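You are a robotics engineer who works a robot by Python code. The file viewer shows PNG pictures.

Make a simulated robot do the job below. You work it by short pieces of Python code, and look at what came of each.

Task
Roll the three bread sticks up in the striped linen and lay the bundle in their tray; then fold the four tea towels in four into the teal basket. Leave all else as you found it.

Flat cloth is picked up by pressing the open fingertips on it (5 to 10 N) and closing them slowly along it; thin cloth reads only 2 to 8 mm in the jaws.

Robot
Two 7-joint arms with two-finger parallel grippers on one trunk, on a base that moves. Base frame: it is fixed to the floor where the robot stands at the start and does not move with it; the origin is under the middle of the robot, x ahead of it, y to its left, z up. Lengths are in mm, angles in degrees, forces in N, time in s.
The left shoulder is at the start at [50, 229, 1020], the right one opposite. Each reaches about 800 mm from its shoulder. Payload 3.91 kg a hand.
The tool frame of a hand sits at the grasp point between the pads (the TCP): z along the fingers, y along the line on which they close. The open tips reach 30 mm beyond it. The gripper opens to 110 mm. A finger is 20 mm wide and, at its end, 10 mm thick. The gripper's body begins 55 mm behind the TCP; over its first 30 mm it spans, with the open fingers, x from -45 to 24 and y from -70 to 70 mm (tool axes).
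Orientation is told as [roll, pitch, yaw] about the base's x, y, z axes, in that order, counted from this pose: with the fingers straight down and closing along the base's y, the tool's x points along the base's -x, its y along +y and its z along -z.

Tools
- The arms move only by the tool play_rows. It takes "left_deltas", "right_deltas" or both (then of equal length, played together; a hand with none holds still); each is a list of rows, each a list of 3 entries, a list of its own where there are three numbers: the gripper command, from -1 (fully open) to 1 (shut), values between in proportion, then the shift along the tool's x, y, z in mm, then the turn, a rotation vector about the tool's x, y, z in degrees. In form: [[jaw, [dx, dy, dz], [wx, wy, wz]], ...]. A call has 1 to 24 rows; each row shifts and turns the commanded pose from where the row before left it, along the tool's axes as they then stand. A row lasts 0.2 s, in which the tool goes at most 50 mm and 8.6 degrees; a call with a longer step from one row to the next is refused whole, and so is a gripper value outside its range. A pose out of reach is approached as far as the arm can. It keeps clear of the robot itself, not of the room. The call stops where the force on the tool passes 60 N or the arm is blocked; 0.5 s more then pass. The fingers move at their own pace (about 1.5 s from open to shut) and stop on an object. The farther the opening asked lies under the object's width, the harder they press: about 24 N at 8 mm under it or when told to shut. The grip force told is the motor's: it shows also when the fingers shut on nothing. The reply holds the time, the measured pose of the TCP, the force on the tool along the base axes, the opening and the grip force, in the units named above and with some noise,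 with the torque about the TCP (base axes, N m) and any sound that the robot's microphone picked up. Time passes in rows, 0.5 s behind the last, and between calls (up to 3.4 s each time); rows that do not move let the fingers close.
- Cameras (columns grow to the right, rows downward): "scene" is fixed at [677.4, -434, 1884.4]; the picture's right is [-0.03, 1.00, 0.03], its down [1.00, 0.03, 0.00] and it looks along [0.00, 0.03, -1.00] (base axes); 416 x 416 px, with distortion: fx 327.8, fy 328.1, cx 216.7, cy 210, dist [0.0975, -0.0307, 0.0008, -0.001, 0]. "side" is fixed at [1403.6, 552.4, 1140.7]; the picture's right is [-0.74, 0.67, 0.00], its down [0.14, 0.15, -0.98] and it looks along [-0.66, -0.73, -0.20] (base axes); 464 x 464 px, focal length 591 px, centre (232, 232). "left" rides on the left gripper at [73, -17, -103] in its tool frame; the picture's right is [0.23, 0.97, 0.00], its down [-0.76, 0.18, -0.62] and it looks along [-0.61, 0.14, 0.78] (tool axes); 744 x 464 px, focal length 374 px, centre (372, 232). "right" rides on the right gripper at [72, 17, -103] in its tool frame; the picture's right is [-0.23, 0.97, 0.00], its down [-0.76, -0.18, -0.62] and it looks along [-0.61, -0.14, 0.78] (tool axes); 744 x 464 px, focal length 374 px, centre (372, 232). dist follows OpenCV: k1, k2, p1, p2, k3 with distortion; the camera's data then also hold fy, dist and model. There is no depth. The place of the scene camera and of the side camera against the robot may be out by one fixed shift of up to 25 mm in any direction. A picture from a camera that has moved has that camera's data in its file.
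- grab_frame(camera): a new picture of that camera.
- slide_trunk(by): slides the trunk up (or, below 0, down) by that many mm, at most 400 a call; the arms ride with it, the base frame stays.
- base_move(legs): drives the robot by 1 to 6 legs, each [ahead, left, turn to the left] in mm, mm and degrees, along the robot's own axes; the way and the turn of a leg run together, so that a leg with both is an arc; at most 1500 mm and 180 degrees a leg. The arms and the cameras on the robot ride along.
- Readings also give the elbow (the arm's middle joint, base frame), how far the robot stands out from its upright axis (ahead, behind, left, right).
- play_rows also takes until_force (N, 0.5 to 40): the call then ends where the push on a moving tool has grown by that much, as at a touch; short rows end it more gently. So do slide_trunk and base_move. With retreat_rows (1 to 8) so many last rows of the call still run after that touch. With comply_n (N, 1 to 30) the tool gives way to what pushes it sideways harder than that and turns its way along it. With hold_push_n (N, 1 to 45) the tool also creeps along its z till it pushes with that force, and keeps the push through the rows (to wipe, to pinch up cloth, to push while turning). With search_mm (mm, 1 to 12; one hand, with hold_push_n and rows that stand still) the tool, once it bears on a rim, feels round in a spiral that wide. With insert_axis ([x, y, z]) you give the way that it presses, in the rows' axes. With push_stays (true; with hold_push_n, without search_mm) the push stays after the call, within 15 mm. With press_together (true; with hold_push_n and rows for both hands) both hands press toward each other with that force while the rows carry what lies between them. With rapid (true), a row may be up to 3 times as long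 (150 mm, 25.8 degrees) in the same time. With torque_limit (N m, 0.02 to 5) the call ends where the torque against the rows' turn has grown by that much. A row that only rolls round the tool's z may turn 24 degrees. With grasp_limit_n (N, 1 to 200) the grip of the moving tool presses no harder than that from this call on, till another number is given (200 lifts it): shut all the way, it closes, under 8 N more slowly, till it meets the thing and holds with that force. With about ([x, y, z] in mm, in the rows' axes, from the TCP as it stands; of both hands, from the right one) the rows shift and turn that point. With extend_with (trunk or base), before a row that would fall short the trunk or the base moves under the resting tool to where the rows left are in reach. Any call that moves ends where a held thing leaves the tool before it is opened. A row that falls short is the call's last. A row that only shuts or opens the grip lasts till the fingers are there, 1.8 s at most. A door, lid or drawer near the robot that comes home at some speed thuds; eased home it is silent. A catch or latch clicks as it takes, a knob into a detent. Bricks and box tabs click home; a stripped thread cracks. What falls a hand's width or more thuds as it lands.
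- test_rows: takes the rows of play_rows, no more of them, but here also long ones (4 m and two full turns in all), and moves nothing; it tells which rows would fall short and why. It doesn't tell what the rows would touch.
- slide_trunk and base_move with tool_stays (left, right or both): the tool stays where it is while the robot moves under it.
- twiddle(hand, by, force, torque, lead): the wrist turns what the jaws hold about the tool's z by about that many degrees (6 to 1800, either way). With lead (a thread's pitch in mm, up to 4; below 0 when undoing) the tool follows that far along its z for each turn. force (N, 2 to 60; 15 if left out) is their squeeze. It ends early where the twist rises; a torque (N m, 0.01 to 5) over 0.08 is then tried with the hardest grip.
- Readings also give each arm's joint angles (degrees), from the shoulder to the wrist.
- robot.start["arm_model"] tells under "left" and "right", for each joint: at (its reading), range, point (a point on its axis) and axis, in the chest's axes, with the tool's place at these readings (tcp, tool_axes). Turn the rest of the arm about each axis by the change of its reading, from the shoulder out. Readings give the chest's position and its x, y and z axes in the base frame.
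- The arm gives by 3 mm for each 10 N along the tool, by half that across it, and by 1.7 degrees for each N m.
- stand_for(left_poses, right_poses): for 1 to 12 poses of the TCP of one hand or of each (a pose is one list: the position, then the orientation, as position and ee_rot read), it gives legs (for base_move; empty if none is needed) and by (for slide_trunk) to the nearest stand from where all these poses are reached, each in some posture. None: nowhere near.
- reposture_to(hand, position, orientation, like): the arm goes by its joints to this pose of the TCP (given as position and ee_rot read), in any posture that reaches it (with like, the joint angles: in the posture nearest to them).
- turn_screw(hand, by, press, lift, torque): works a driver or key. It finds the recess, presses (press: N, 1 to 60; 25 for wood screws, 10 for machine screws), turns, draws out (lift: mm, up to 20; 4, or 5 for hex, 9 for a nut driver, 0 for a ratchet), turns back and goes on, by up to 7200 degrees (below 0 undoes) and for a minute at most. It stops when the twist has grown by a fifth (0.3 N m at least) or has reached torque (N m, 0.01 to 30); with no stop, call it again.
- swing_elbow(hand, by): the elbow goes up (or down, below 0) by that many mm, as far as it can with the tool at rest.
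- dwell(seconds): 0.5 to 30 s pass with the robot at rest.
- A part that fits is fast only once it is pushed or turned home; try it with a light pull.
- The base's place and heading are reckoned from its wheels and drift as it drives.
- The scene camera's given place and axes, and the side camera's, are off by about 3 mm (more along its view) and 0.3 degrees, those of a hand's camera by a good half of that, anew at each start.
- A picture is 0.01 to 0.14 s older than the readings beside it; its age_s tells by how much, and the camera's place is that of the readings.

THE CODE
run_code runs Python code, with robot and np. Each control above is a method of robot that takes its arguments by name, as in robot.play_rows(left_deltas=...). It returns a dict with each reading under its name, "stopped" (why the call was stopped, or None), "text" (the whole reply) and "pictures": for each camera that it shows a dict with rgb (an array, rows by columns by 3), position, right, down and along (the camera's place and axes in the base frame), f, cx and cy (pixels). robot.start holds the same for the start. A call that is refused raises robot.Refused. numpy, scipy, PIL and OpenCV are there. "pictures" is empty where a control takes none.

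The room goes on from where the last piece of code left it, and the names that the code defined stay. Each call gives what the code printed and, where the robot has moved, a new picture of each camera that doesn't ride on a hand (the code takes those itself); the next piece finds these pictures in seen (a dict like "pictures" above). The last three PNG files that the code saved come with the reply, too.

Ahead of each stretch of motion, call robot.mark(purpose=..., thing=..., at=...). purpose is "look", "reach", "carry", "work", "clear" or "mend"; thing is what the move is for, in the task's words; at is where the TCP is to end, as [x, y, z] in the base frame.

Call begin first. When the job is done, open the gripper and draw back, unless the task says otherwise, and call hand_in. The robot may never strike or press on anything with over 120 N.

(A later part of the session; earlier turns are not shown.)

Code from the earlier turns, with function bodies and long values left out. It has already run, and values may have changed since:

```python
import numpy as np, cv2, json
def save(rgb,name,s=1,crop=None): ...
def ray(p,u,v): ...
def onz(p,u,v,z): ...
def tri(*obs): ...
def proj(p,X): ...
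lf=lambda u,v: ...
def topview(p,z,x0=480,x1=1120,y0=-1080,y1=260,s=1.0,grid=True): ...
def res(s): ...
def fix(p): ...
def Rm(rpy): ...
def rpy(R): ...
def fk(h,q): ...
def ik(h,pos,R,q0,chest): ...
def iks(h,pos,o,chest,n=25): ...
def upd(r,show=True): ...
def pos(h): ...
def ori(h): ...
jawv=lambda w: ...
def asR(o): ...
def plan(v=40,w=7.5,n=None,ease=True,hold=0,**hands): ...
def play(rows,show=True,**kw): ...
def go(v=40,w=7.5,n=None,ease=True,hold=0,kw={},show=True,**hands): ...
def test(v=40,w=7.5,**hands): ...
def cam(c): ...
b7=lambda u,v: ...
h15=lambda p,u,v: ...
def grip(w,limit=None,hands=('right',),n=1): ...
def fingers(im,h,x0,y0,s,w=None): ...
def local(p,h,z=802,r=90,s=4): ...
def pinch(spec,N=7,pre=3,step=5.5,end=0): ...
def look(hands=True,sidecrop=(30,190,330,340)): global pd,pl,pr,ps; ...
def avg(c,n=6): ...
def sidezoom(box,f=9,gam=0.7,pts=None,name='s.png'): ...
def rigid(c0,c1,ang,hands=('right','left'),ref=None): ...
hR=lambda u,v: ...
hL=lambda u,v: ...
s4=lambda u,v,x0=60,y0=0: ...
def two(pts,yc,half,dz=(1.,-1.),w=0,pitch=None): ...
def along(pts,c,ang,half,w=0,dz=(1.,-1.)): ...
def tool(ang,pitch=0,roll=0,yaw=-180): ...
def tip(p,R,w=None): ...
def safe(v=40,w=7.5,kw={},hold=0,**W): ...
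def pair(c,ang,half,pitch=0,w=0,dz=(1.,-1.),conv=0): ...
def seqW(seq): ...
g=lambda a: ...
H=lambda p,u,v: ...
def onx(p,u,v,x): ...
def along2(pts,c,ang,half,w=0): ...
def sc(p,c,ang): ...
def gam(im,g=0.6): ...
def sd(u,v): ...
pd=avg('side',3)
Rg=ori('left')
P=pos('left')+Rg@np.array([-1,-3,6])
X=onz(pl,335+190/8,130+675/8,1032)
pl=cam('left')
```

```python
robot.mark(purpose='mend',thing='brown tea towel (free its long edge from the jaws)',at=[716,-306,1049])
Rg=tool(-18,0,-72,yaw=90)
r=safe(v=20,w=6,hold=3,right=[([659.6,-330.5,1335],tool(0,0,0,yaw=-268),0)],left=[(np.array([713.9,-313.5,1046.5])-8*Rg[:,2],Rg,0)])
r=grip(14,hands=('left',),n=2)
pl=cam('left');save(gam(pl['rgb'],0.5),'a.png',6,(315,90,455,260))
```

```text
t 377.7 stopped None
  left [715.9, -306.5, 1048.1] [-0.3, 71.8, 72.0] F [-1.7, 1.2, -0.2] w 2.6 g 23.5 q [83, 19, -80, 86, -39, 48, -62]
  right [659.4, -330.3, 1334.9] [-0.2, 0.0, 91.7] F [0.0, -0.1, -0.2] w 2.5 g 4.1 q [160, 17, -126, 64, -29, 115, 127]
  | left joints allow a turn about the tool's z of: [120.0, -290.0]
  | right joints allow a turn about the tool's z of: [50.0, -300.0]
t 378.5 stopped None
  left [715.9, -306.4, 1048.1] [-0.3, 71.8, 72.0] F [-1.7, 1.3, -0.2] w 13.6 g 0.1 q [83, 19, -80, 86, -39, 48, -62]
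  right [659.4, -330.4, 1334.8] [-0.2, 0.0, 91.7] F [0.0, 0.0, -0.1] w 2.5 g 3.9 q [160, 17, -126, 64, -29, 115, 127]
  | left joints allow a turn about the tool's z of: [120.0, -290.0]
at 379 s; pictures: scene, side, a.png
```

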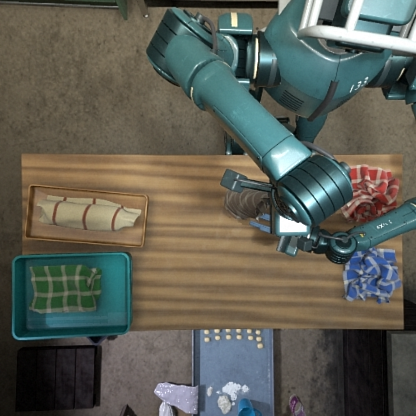

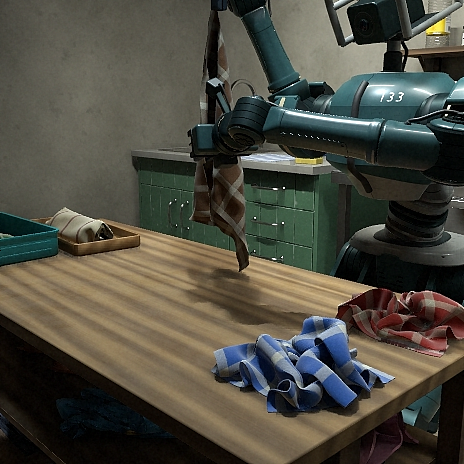

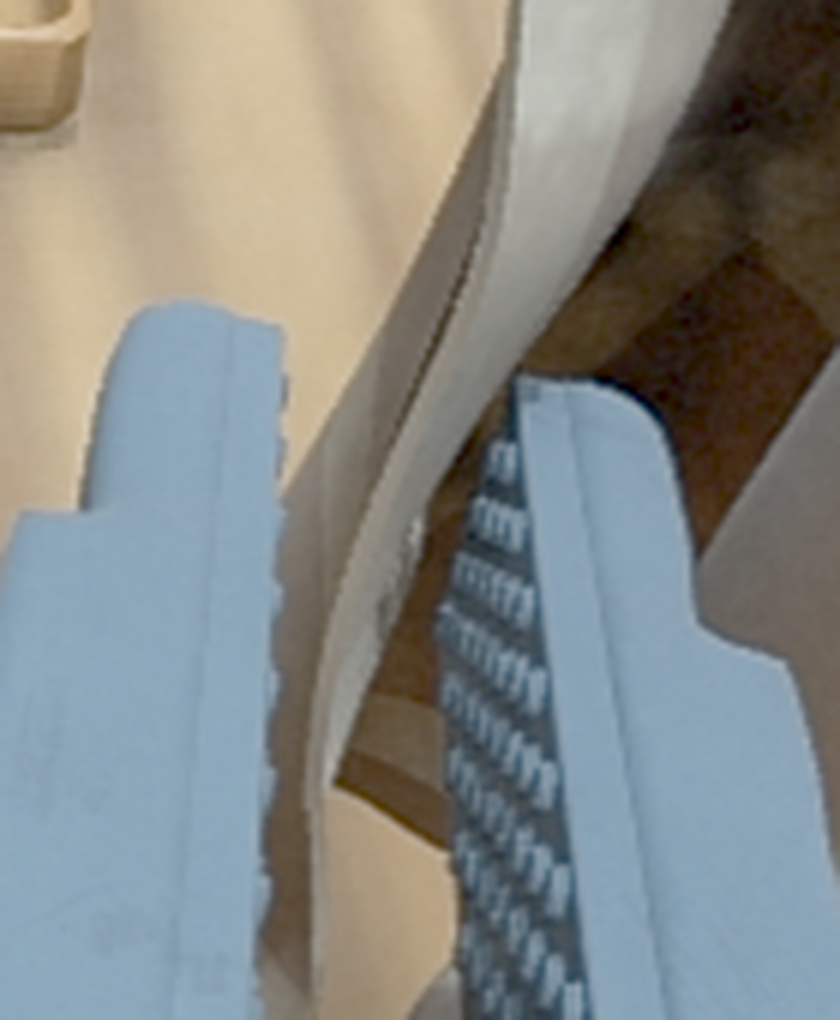

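```python
pl=cam('left');pr=cam('right');pd=avg('side',3)
save(gam(pl['rgb'],0.5),'a.png',6,(315,90,455,260))
save(gam(pr['rgb'],0.55),'b.png',7,(280,10,400,150))
save(gam(pd['rgb'],0.5),'s.png',12,(185,130,255,200))
for z in (10,20,30):
  print(z,[((proj(pl,(pos('left')+ori('left')@np.array([x,0,z]))[None])[0]-[315,90])*6).round(0) for x in(-10,10)])
```

```text
10 [array([312., 774.]), array([388., 504.])]
20 [array([314., 685.]), array([385., 423.])]
30 [array([315., 605.]), array([383., 350.])]
at 382 s; pictures: a.png, b.png, s.png
```

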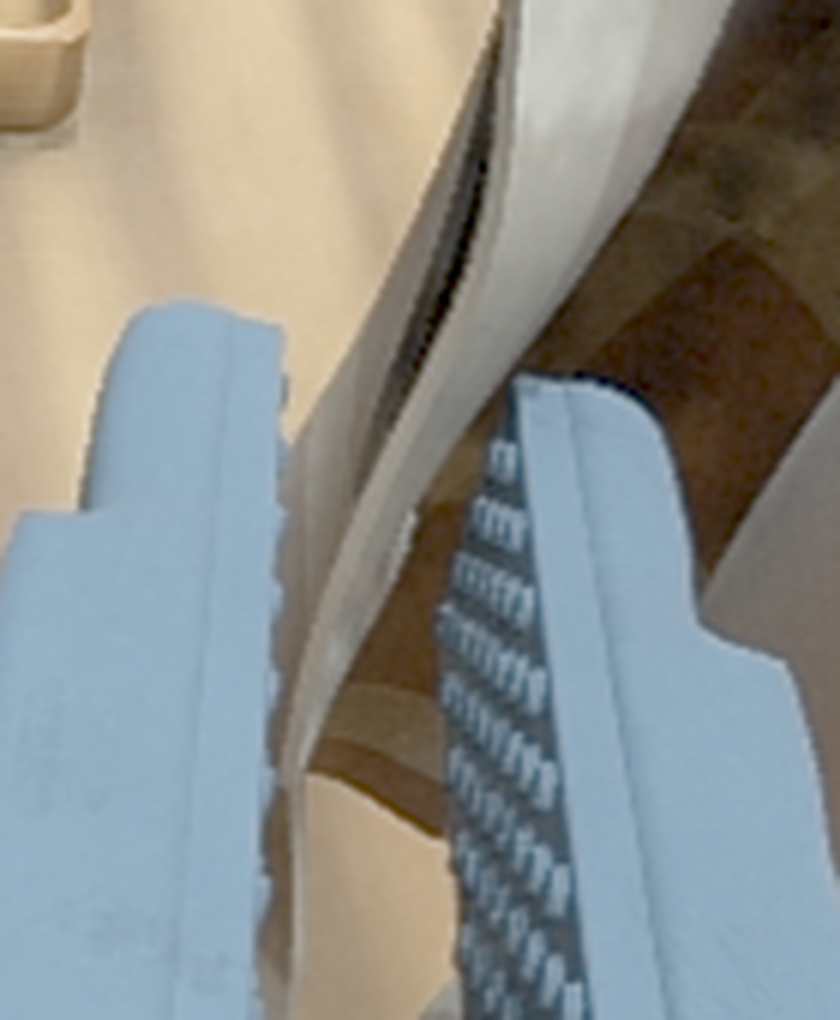

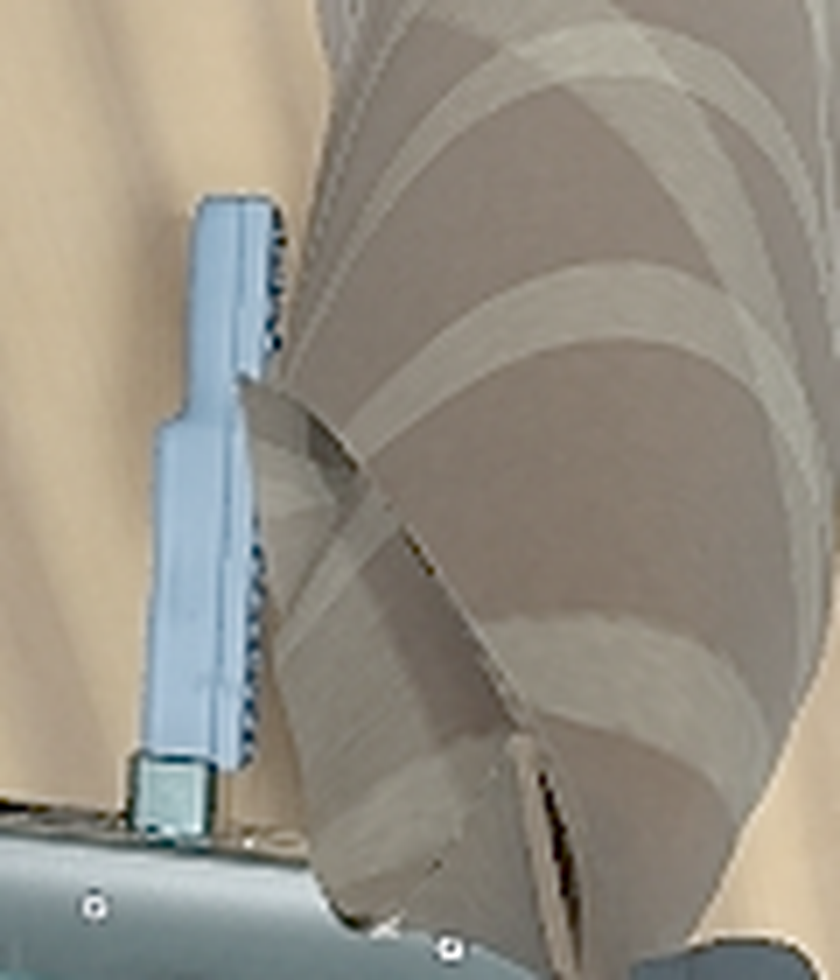

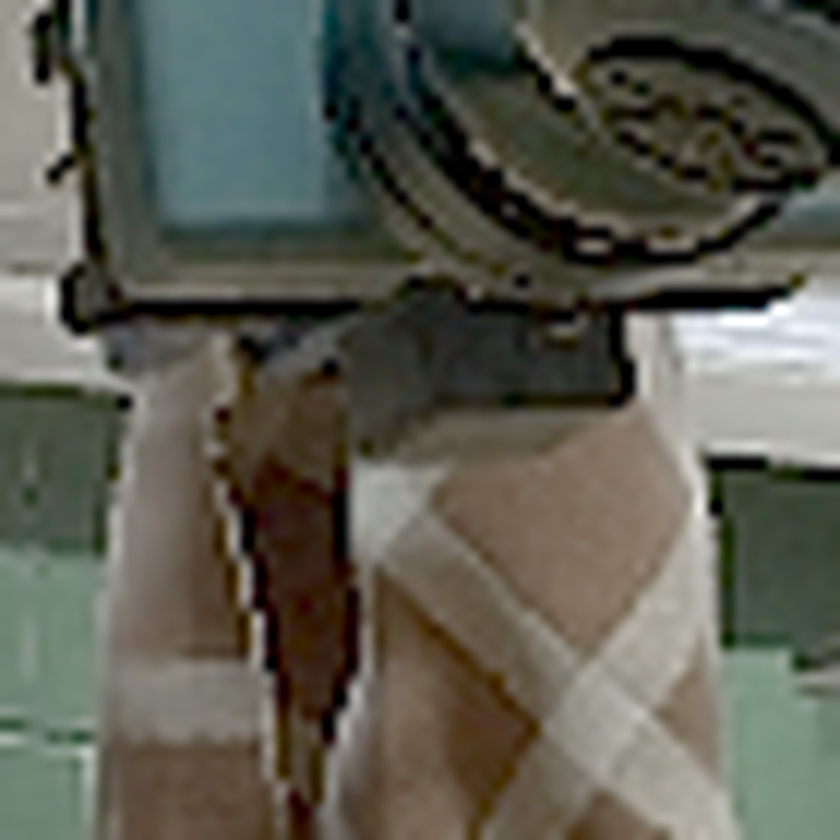

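```python
for s_ in [(228,350),(222,430),(232,520),(262,660)]:
    best=min((tri((pl,315+u/6,90+v/6),sd(185+s_[0]/12,130+s_[1]/12)) for u,v in [(np.interp(v,[500,620,790,900,1020],[352,312,298,300,295]),v) for v in range(500,1300,10)]),key=lambda t:t[1][0])
    print(s_,best,(ori('left').T@(best[0]-pos('left'))).round(1))
X=onz(pl,315+290/6,90+790/6,1032);print(X.round(0),(ori('left').T@(X-pos('left'))).round(1))
```

```text
(228, 350) (array([ 712.7, -319.2, 1035.1]), [0.1, 0.1]) [-8.2 -0.8 16.6]
(222, 430) (array([ 708.6, -325.9, 1021.9]), [0.0, 0.0]) [-18.4   1.1  27.9]
(232, 520) (array([ 705.6, -327.4, 1007.3]), [0.0, 0.0]) [-31.5   3.5  34.7]
(262, 660) (array([ 701.6, -325.1,  984.8]), [0.0, 0.0]) [-53.2   8.   40.8]
[ 714. -314. 1032.] [-13.   -0.8  12. ]
at 382 s; pictures: none, as the robot has not moved
```

```python
Rg=tool(-18,0,-84,yaw=90);d=Rg[:,2]
T=np.array([713.5,-314,1037.5])+9.5*d
r=safe(v=5,w=4,hold=2,left=[tip(T,Rg,14)])
pl=cam('left');save(gam(pl['rgb'],0.5),'a.png',6,(315,90,455,260))
```

```text
t 383.6 stopped None
  left [719.9, -294.6, 1040.4] [1.1, 83.9, 73.0] F [-1.7, 1.1, -0.2] w 13.6 g 0.1 q [72, 20, -73, 86, -34, 49, -72]
  right [659.4, -330.4, 1334.8] [-0.2, 0.0, 91.7] F [-0.2, -0.1, 0.0] w 2.5 g 3.9 q [160, 17, -126, 64, -29, 115, 127]
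  | left joints allow a turn about the tool's z of: [120.0, -300.0]
at 384 s; pictures: scene, side, a.png
```

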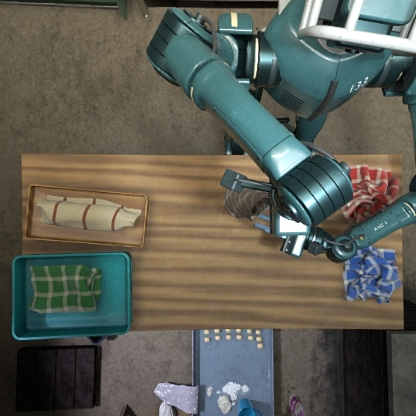

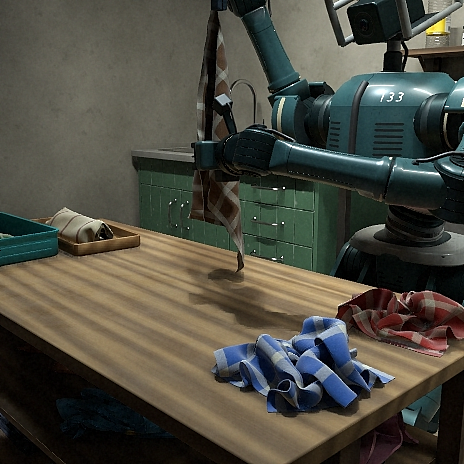

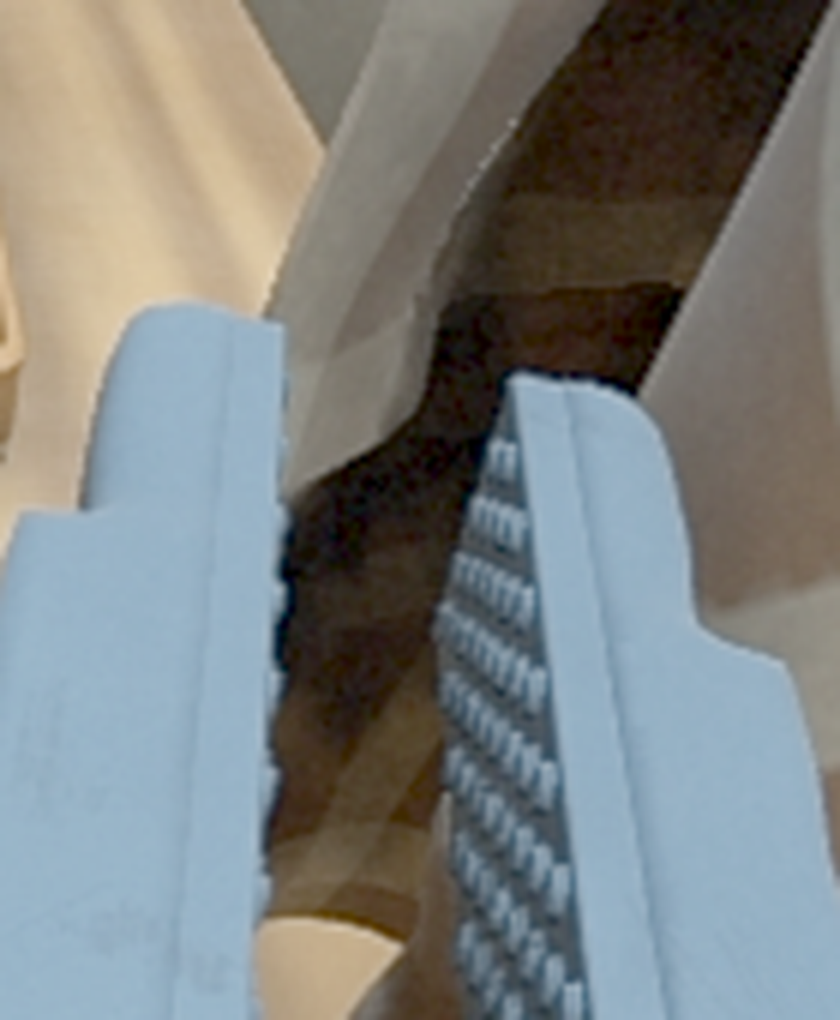

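```python
pl=cam('left');pr=cam('right');pd=avg('side',3)
save(gam(pl['rgb'],0.5),'a.png',6,(315,90,455,260))
save(gam(pr['rgb'],0.55),'b.png',7,(280,10,400,150))
save(gam(pd['rgb'],0.5),'s.png',12,(185,130,255,200))
```

```text
at 384 s; pictures: a.png, b.png, s.png
```

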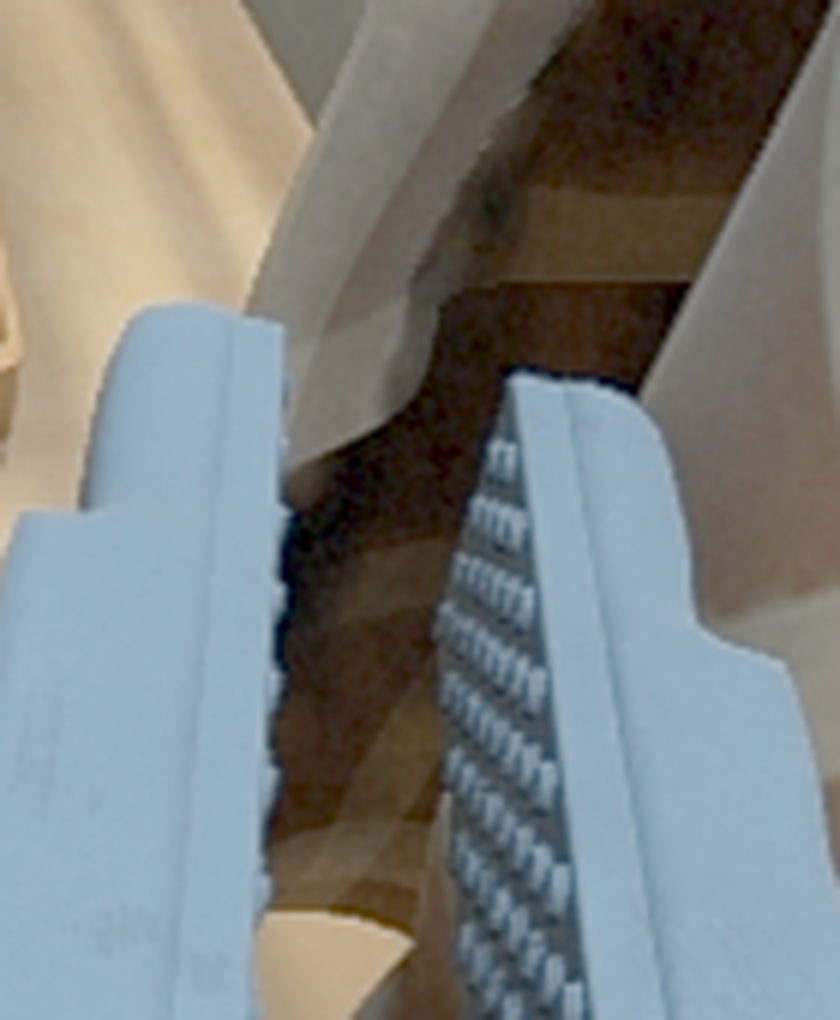

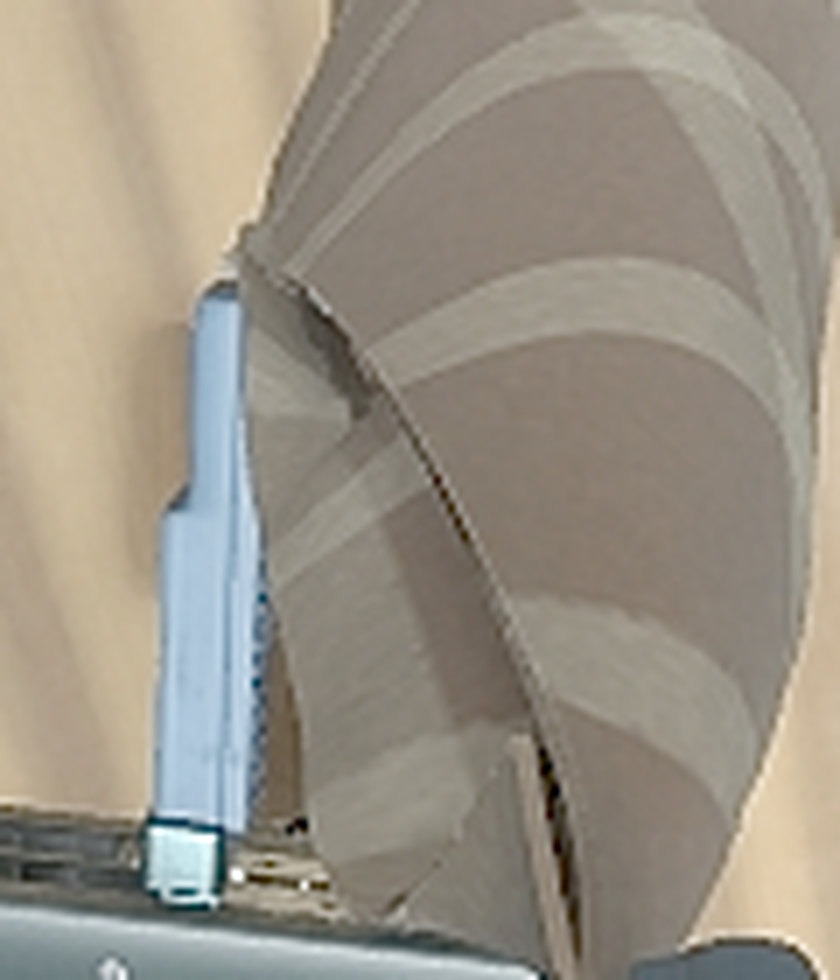

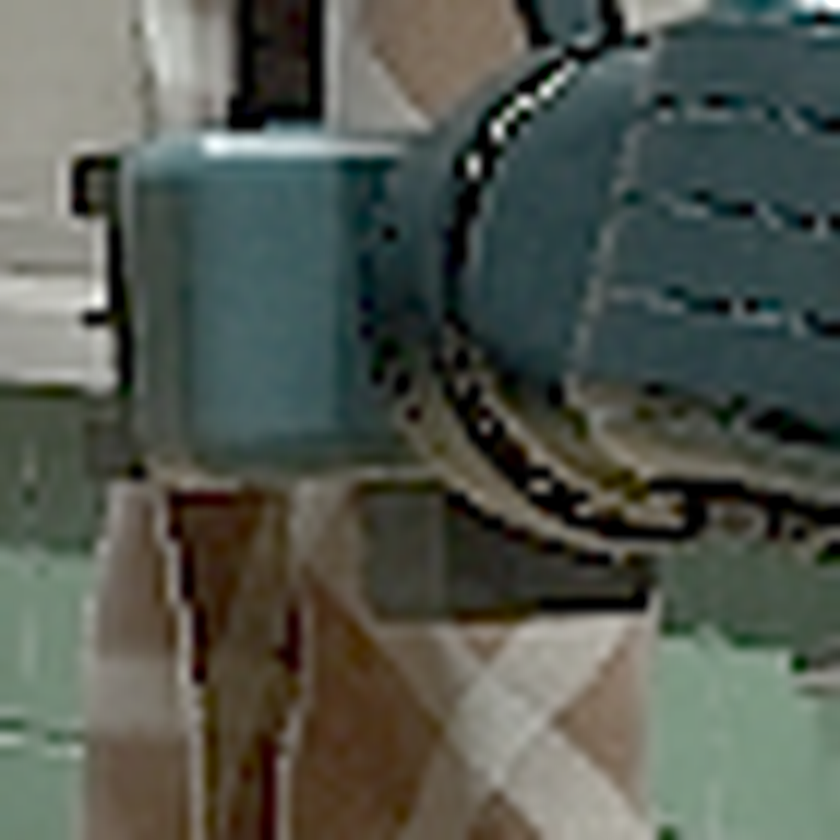

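```python
pl=cam('left');pr=cam('right');pd=avg('side',3);pl2=cam('left')
save(np.hstack([gam(p['rgb'][90:260,315:455],0.5) for p in(pl,pl2)]),'a.png',4)
save(gam(pr['rgb'],0.55),'b.png',7,(280,10,400,150))
save(gam(pd['rgb'],0.5),'s.png',8,(175,90,265,220))
```

```text
at 384 s; pictures: a.png, b.png, s.png
```

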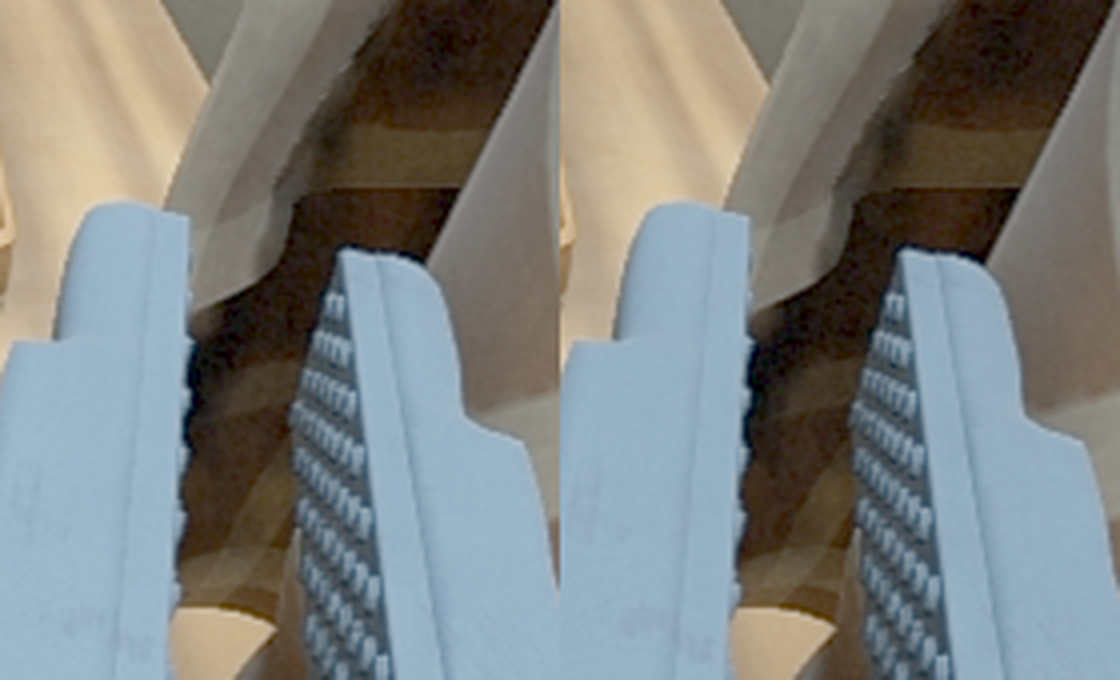

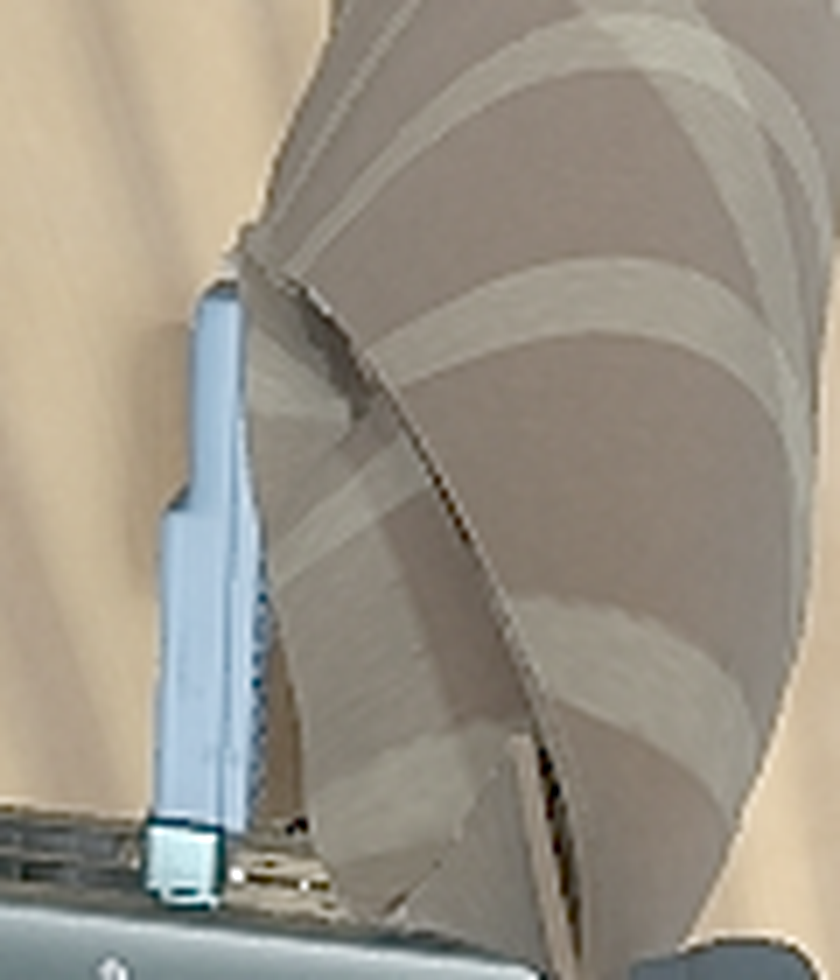

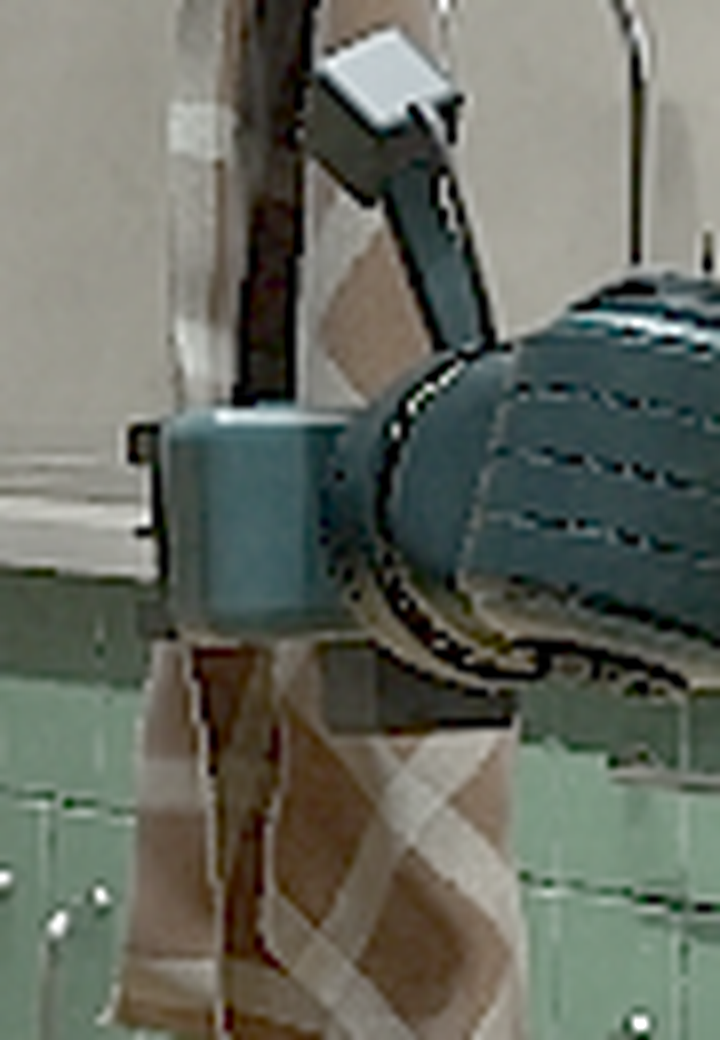

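```python
fr=[]
for i in range(8):
    r=robot.dwell(seconds=0.6);p=cam('left');fr.append(gam(p['rgb'][90:260,315:455],0.5))
print(r['text'][:200])
save(np.vstack([np.hstack(fr[:4]),np.hstack(fr[4:])]),'a.png',2.4)
```

```text
clock: 389.2
left_position: [719.8, -294.7, 1040.4]
left_ee_rot: [1.3, 83.8, 73.2]
left_ft_force: [-1.8, 1.3, -0.1]
left_mean force: [-1.68, 1.24, -0.15]
left_ft_torque: [-0.04, -0.02, 0.25]
left_widt
at 389 s; pictures: scene, side, a.png
```

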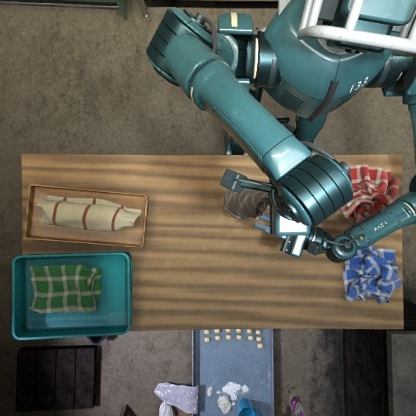

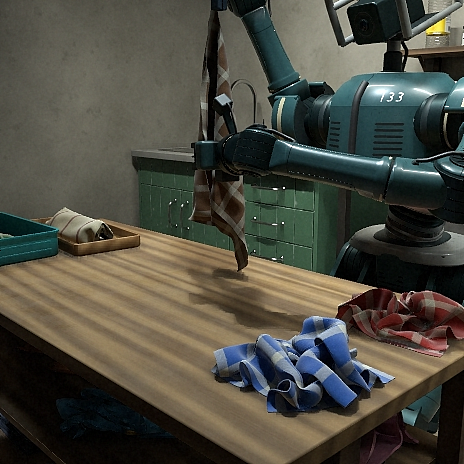

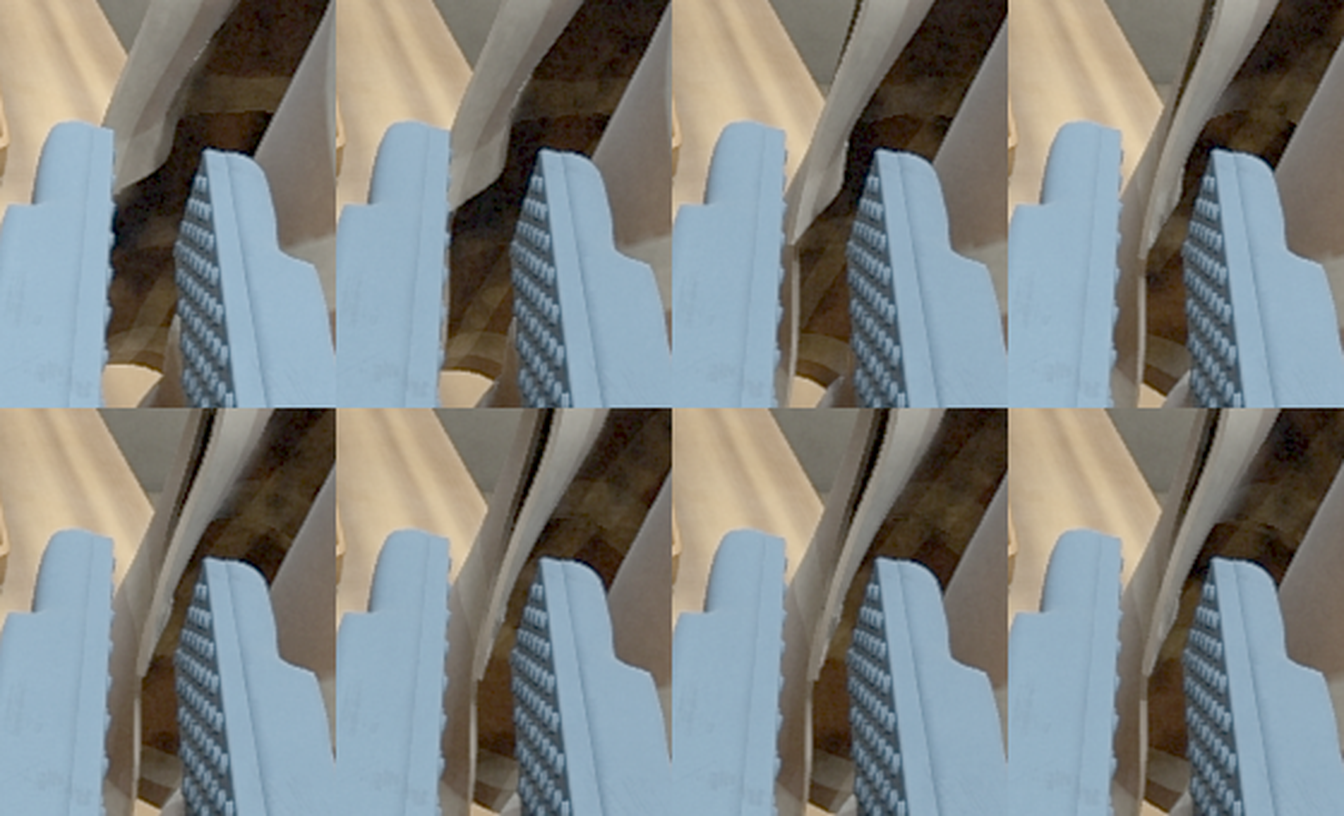

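```python
fr=[]
for i in range(8):
    r=robot.dwell(seconds=1.2);p=cam('left');fr.append(gam(p['rgb'][90:260,315:455],0.5))
print(r['text'][:20])
save(np.vstack([np.hstack(fr[:4]),np.hstack(fr[4:])]),'a.png',2.4)
```

```text
clock: 398.9
left_po
at 399 s; pictures: scene, side, a.png
```

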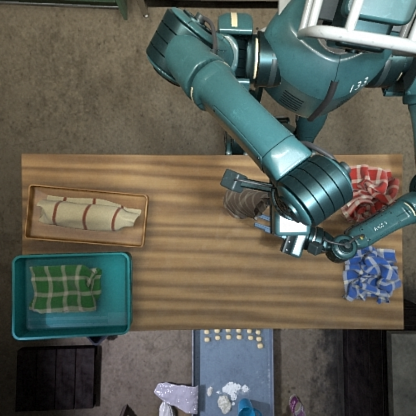

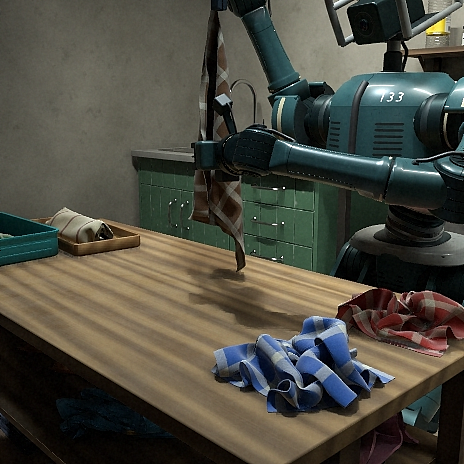

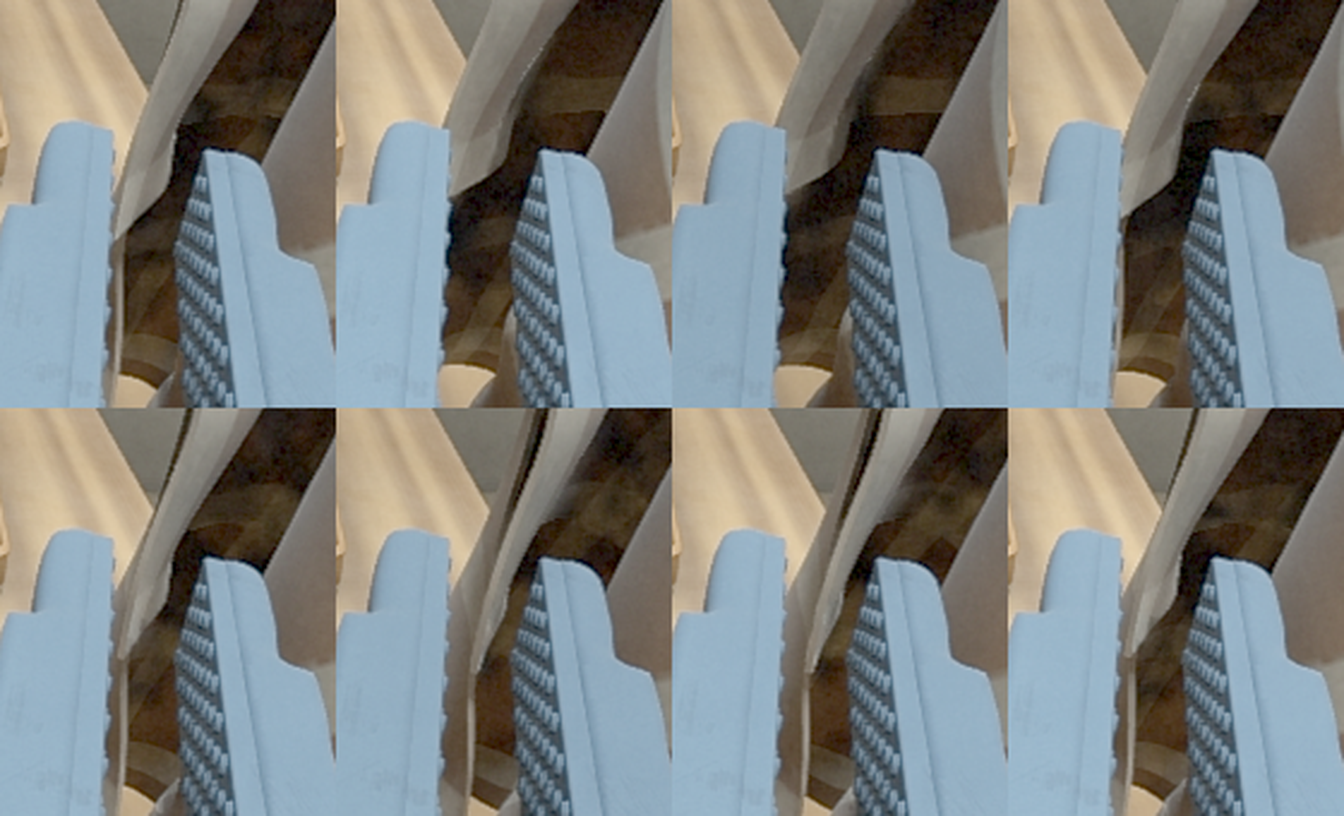

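```python
r=robot.dwell(seconds=0.5);t=r['clock'];print(t)
tp=405.9
while tp-t<1.2: tp+=8.8
r=robot.dwell(seconds=round(tp-t-0.45,2));print(r['clock'])
p0=cam('left')
r=play({'left_deltas':[[1.0,[0,0,-0.8],[0,0,0]],[1.0,[0,0,-0.4],[0,0,0]],[1.0,[0,0,0],[0,0,0]],[1.0,[0,0,0],[0,0,0]]]})
pl=cam('left')
save(np.hstack([gam(p['rgb'][60:260,315:455],0.5) for p in(p0,pl)]),'a.png',4)
```

```text
399.4
405.4
t 406.5 stopped None
  left [719.9, -293.7, 1040.4] [1.4, 83.9, 73.3] F [-1.8, 1.2, -0.1] w 1.8 g 24.4 q [72, 20, -73, 86, -34, 49, -72]
  right [659.4, -330.4, 1334.8] [-0.2, 0.0, 91.7] F [0.0, -0.1, -0.2] w 2.5 g 3.8 q [160, 17, -126, 64, -29, 115, 127]
  | left joints allow a turn about the tool's z of: [120.0, -300.0]
at 407 s; pictures: scene, side, a.png
```

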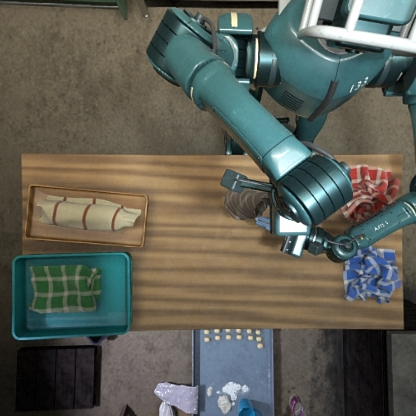

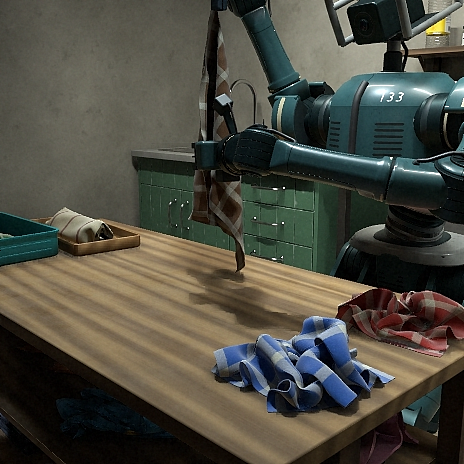

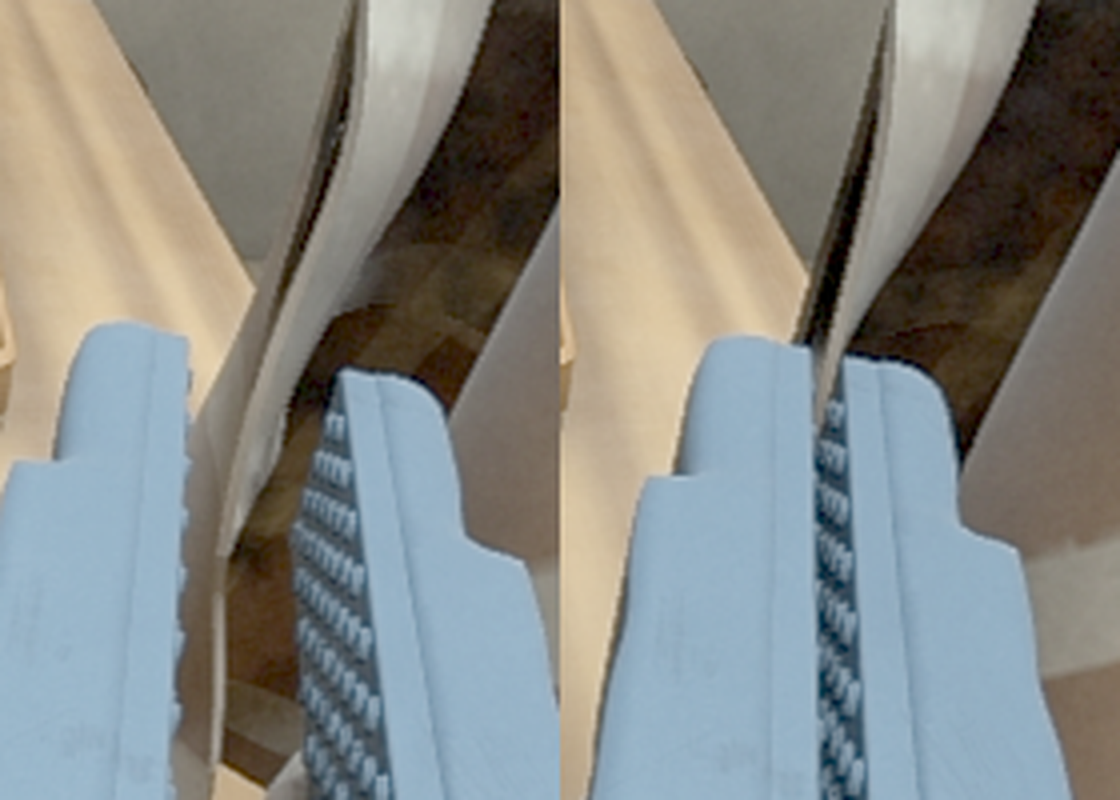

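```python
robot.mark(purpose='work',thing='brown tea towel (spread it between the two corners)',at=[660,-170,1140])
r=safe(v=20,w=6,right=[tip([645,-343,1285],tool(0,0,0,yaw=-268),0)],left=[tip([668,-210,1100],tool(-7,0,-52,yaw=90),0)])
look(sidecrop=None)
save(gam(pd['rgb'],0.7),'s.png',3.5,(130,0,380,300))
```

```text
t 409.1 stopped None
  left [671.0, -186.2, 1118.3] [-0.2, 52.1, 82.8] F [-1.1, 1.0, 0.1] w 1.8 g 23.9 q [108, 41, -86, 108, -46, 54, -34]
  right [644.3, -343.4, 1315.4] [0.3, 0.0, 92.2] F [0.2, -0.1, -0.4] w 2.5 g 3.3 q [161, 23, -123, 73, -31, 113, 130]
  | left joints allow a turn about the tool's z of: [150.0, -260.0]
  | right joints allow a turn about the tool's z of: [50.0, -300.0]
at 409 s; pictures: scene, side, h.png, s.png
```

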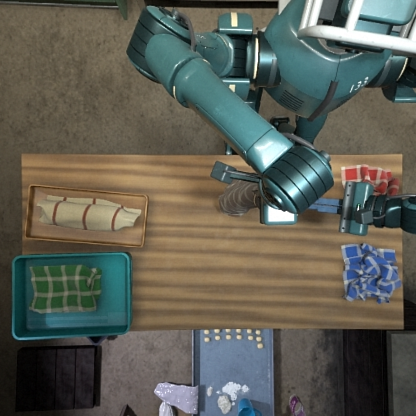

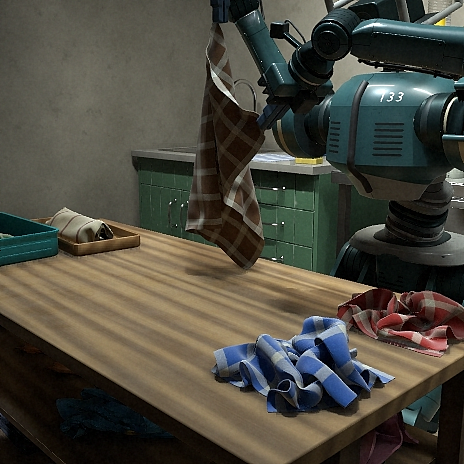

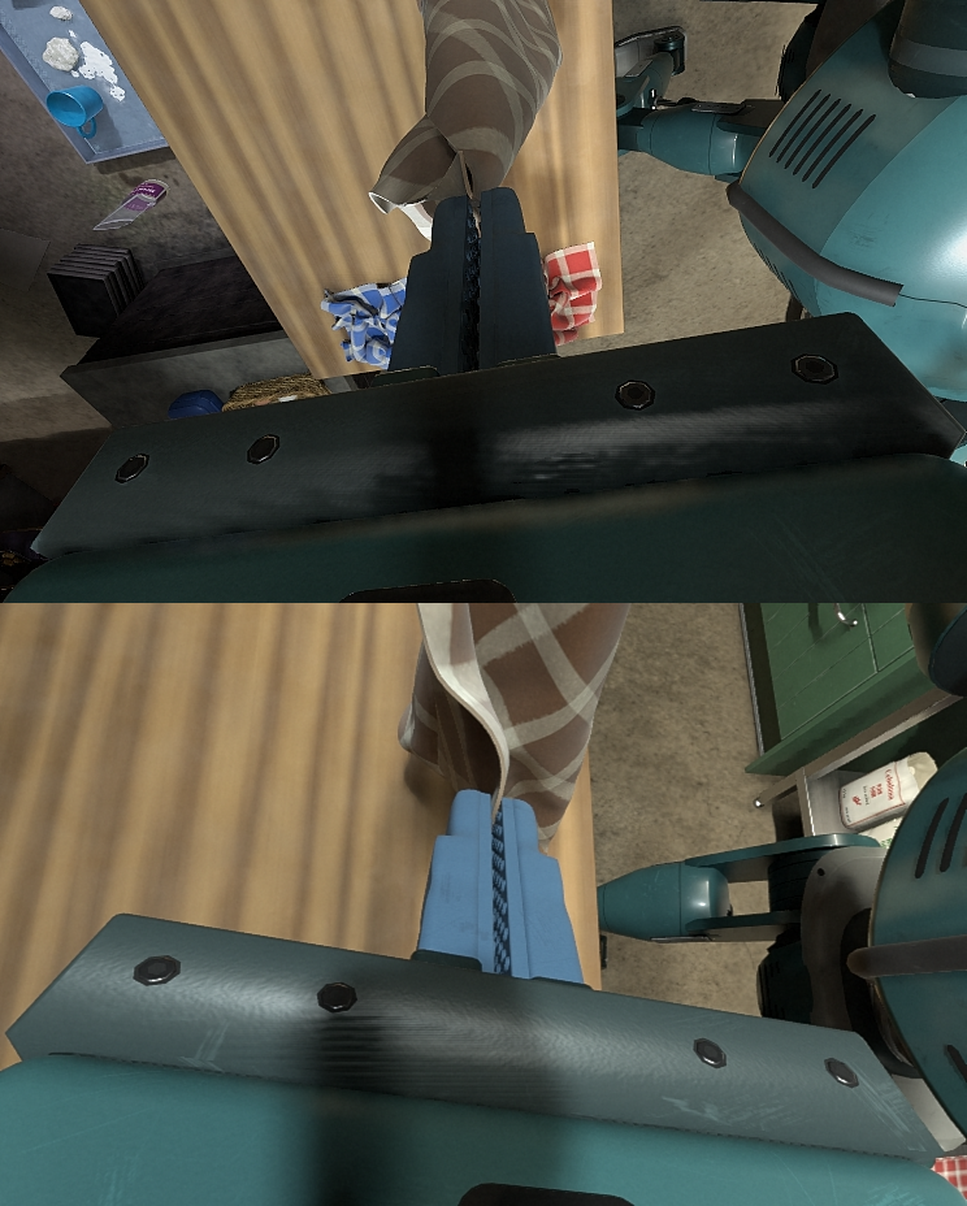

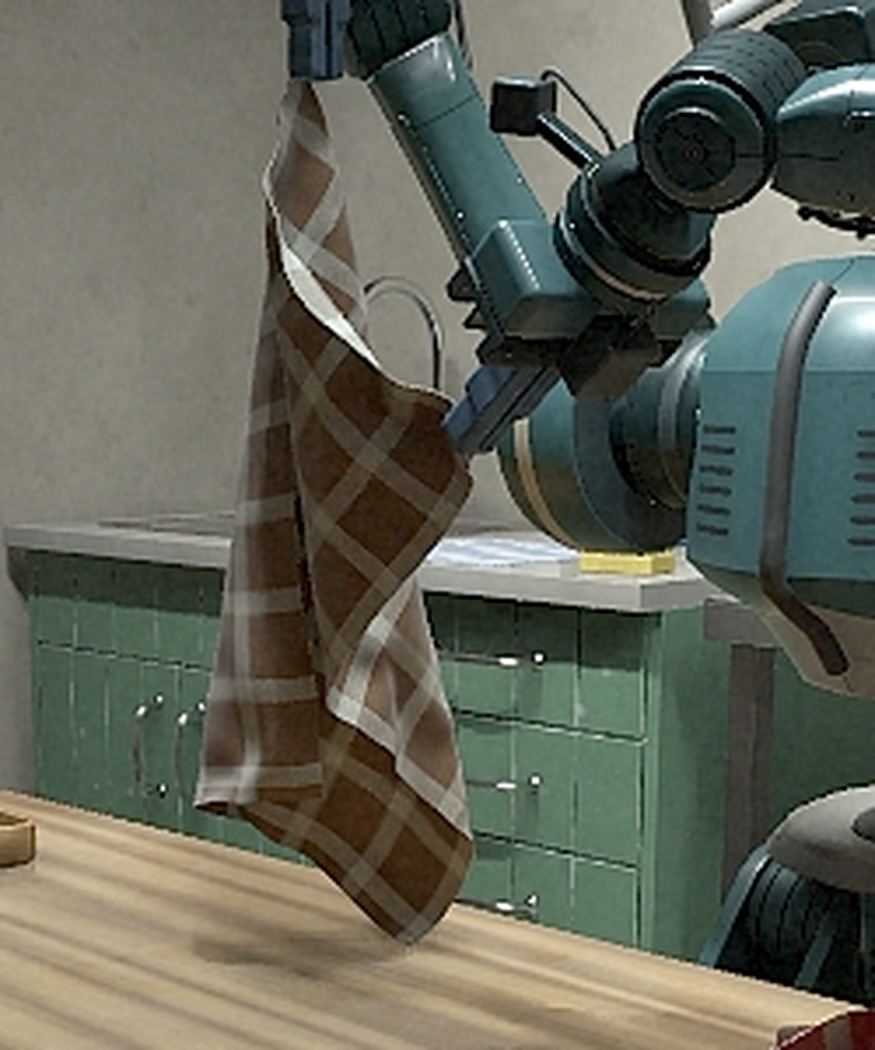

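```python
robot.mark(purpose='work',thing='brown tea towel (spread it between the two corners)',at=[585,-85,1260])
r=safe(v=20,w=6,right=[tip([615,-346,1262],tool(0,0,0,yaw=-269),0),tip([585,-346,1228],tool(0,0,0,yaw=-270),0)],
   left=[tip([628,-118,1170],tool(-3,0,-32,yaw=90),0),tip([585,-86,1234],tool(0,0,-15,yaw=90),0)])
look(sidecrop=None)
save(gam(pd['rgb'],0.7),'s.png',3,(160,0,440,330))
```

```text
t 412.4 stopped None
  left [585.7, -77.9, 1263.3] [0.2, 15.0, 89.8] F [-0.4, -0.1, -0.3] w 1.8 g 24.3 q [140, 37, -84, 97, -38, 102, -15]
  right [585.8, -345.7, 1258.4] [0.1, -0.4, 90.3] F [0.2, 0.5, 0.0] w 2.5 g 4.1 q [163, 36, -116, 97, -32, 106, 146]
  | left joints allow a turn about the tool's z of: [170.0, -210.0]
  | right joints allow a turn about the tool's z of: [30.0, -330.0]
at 413 s; pictures: scene, side, h.png, s.png
```

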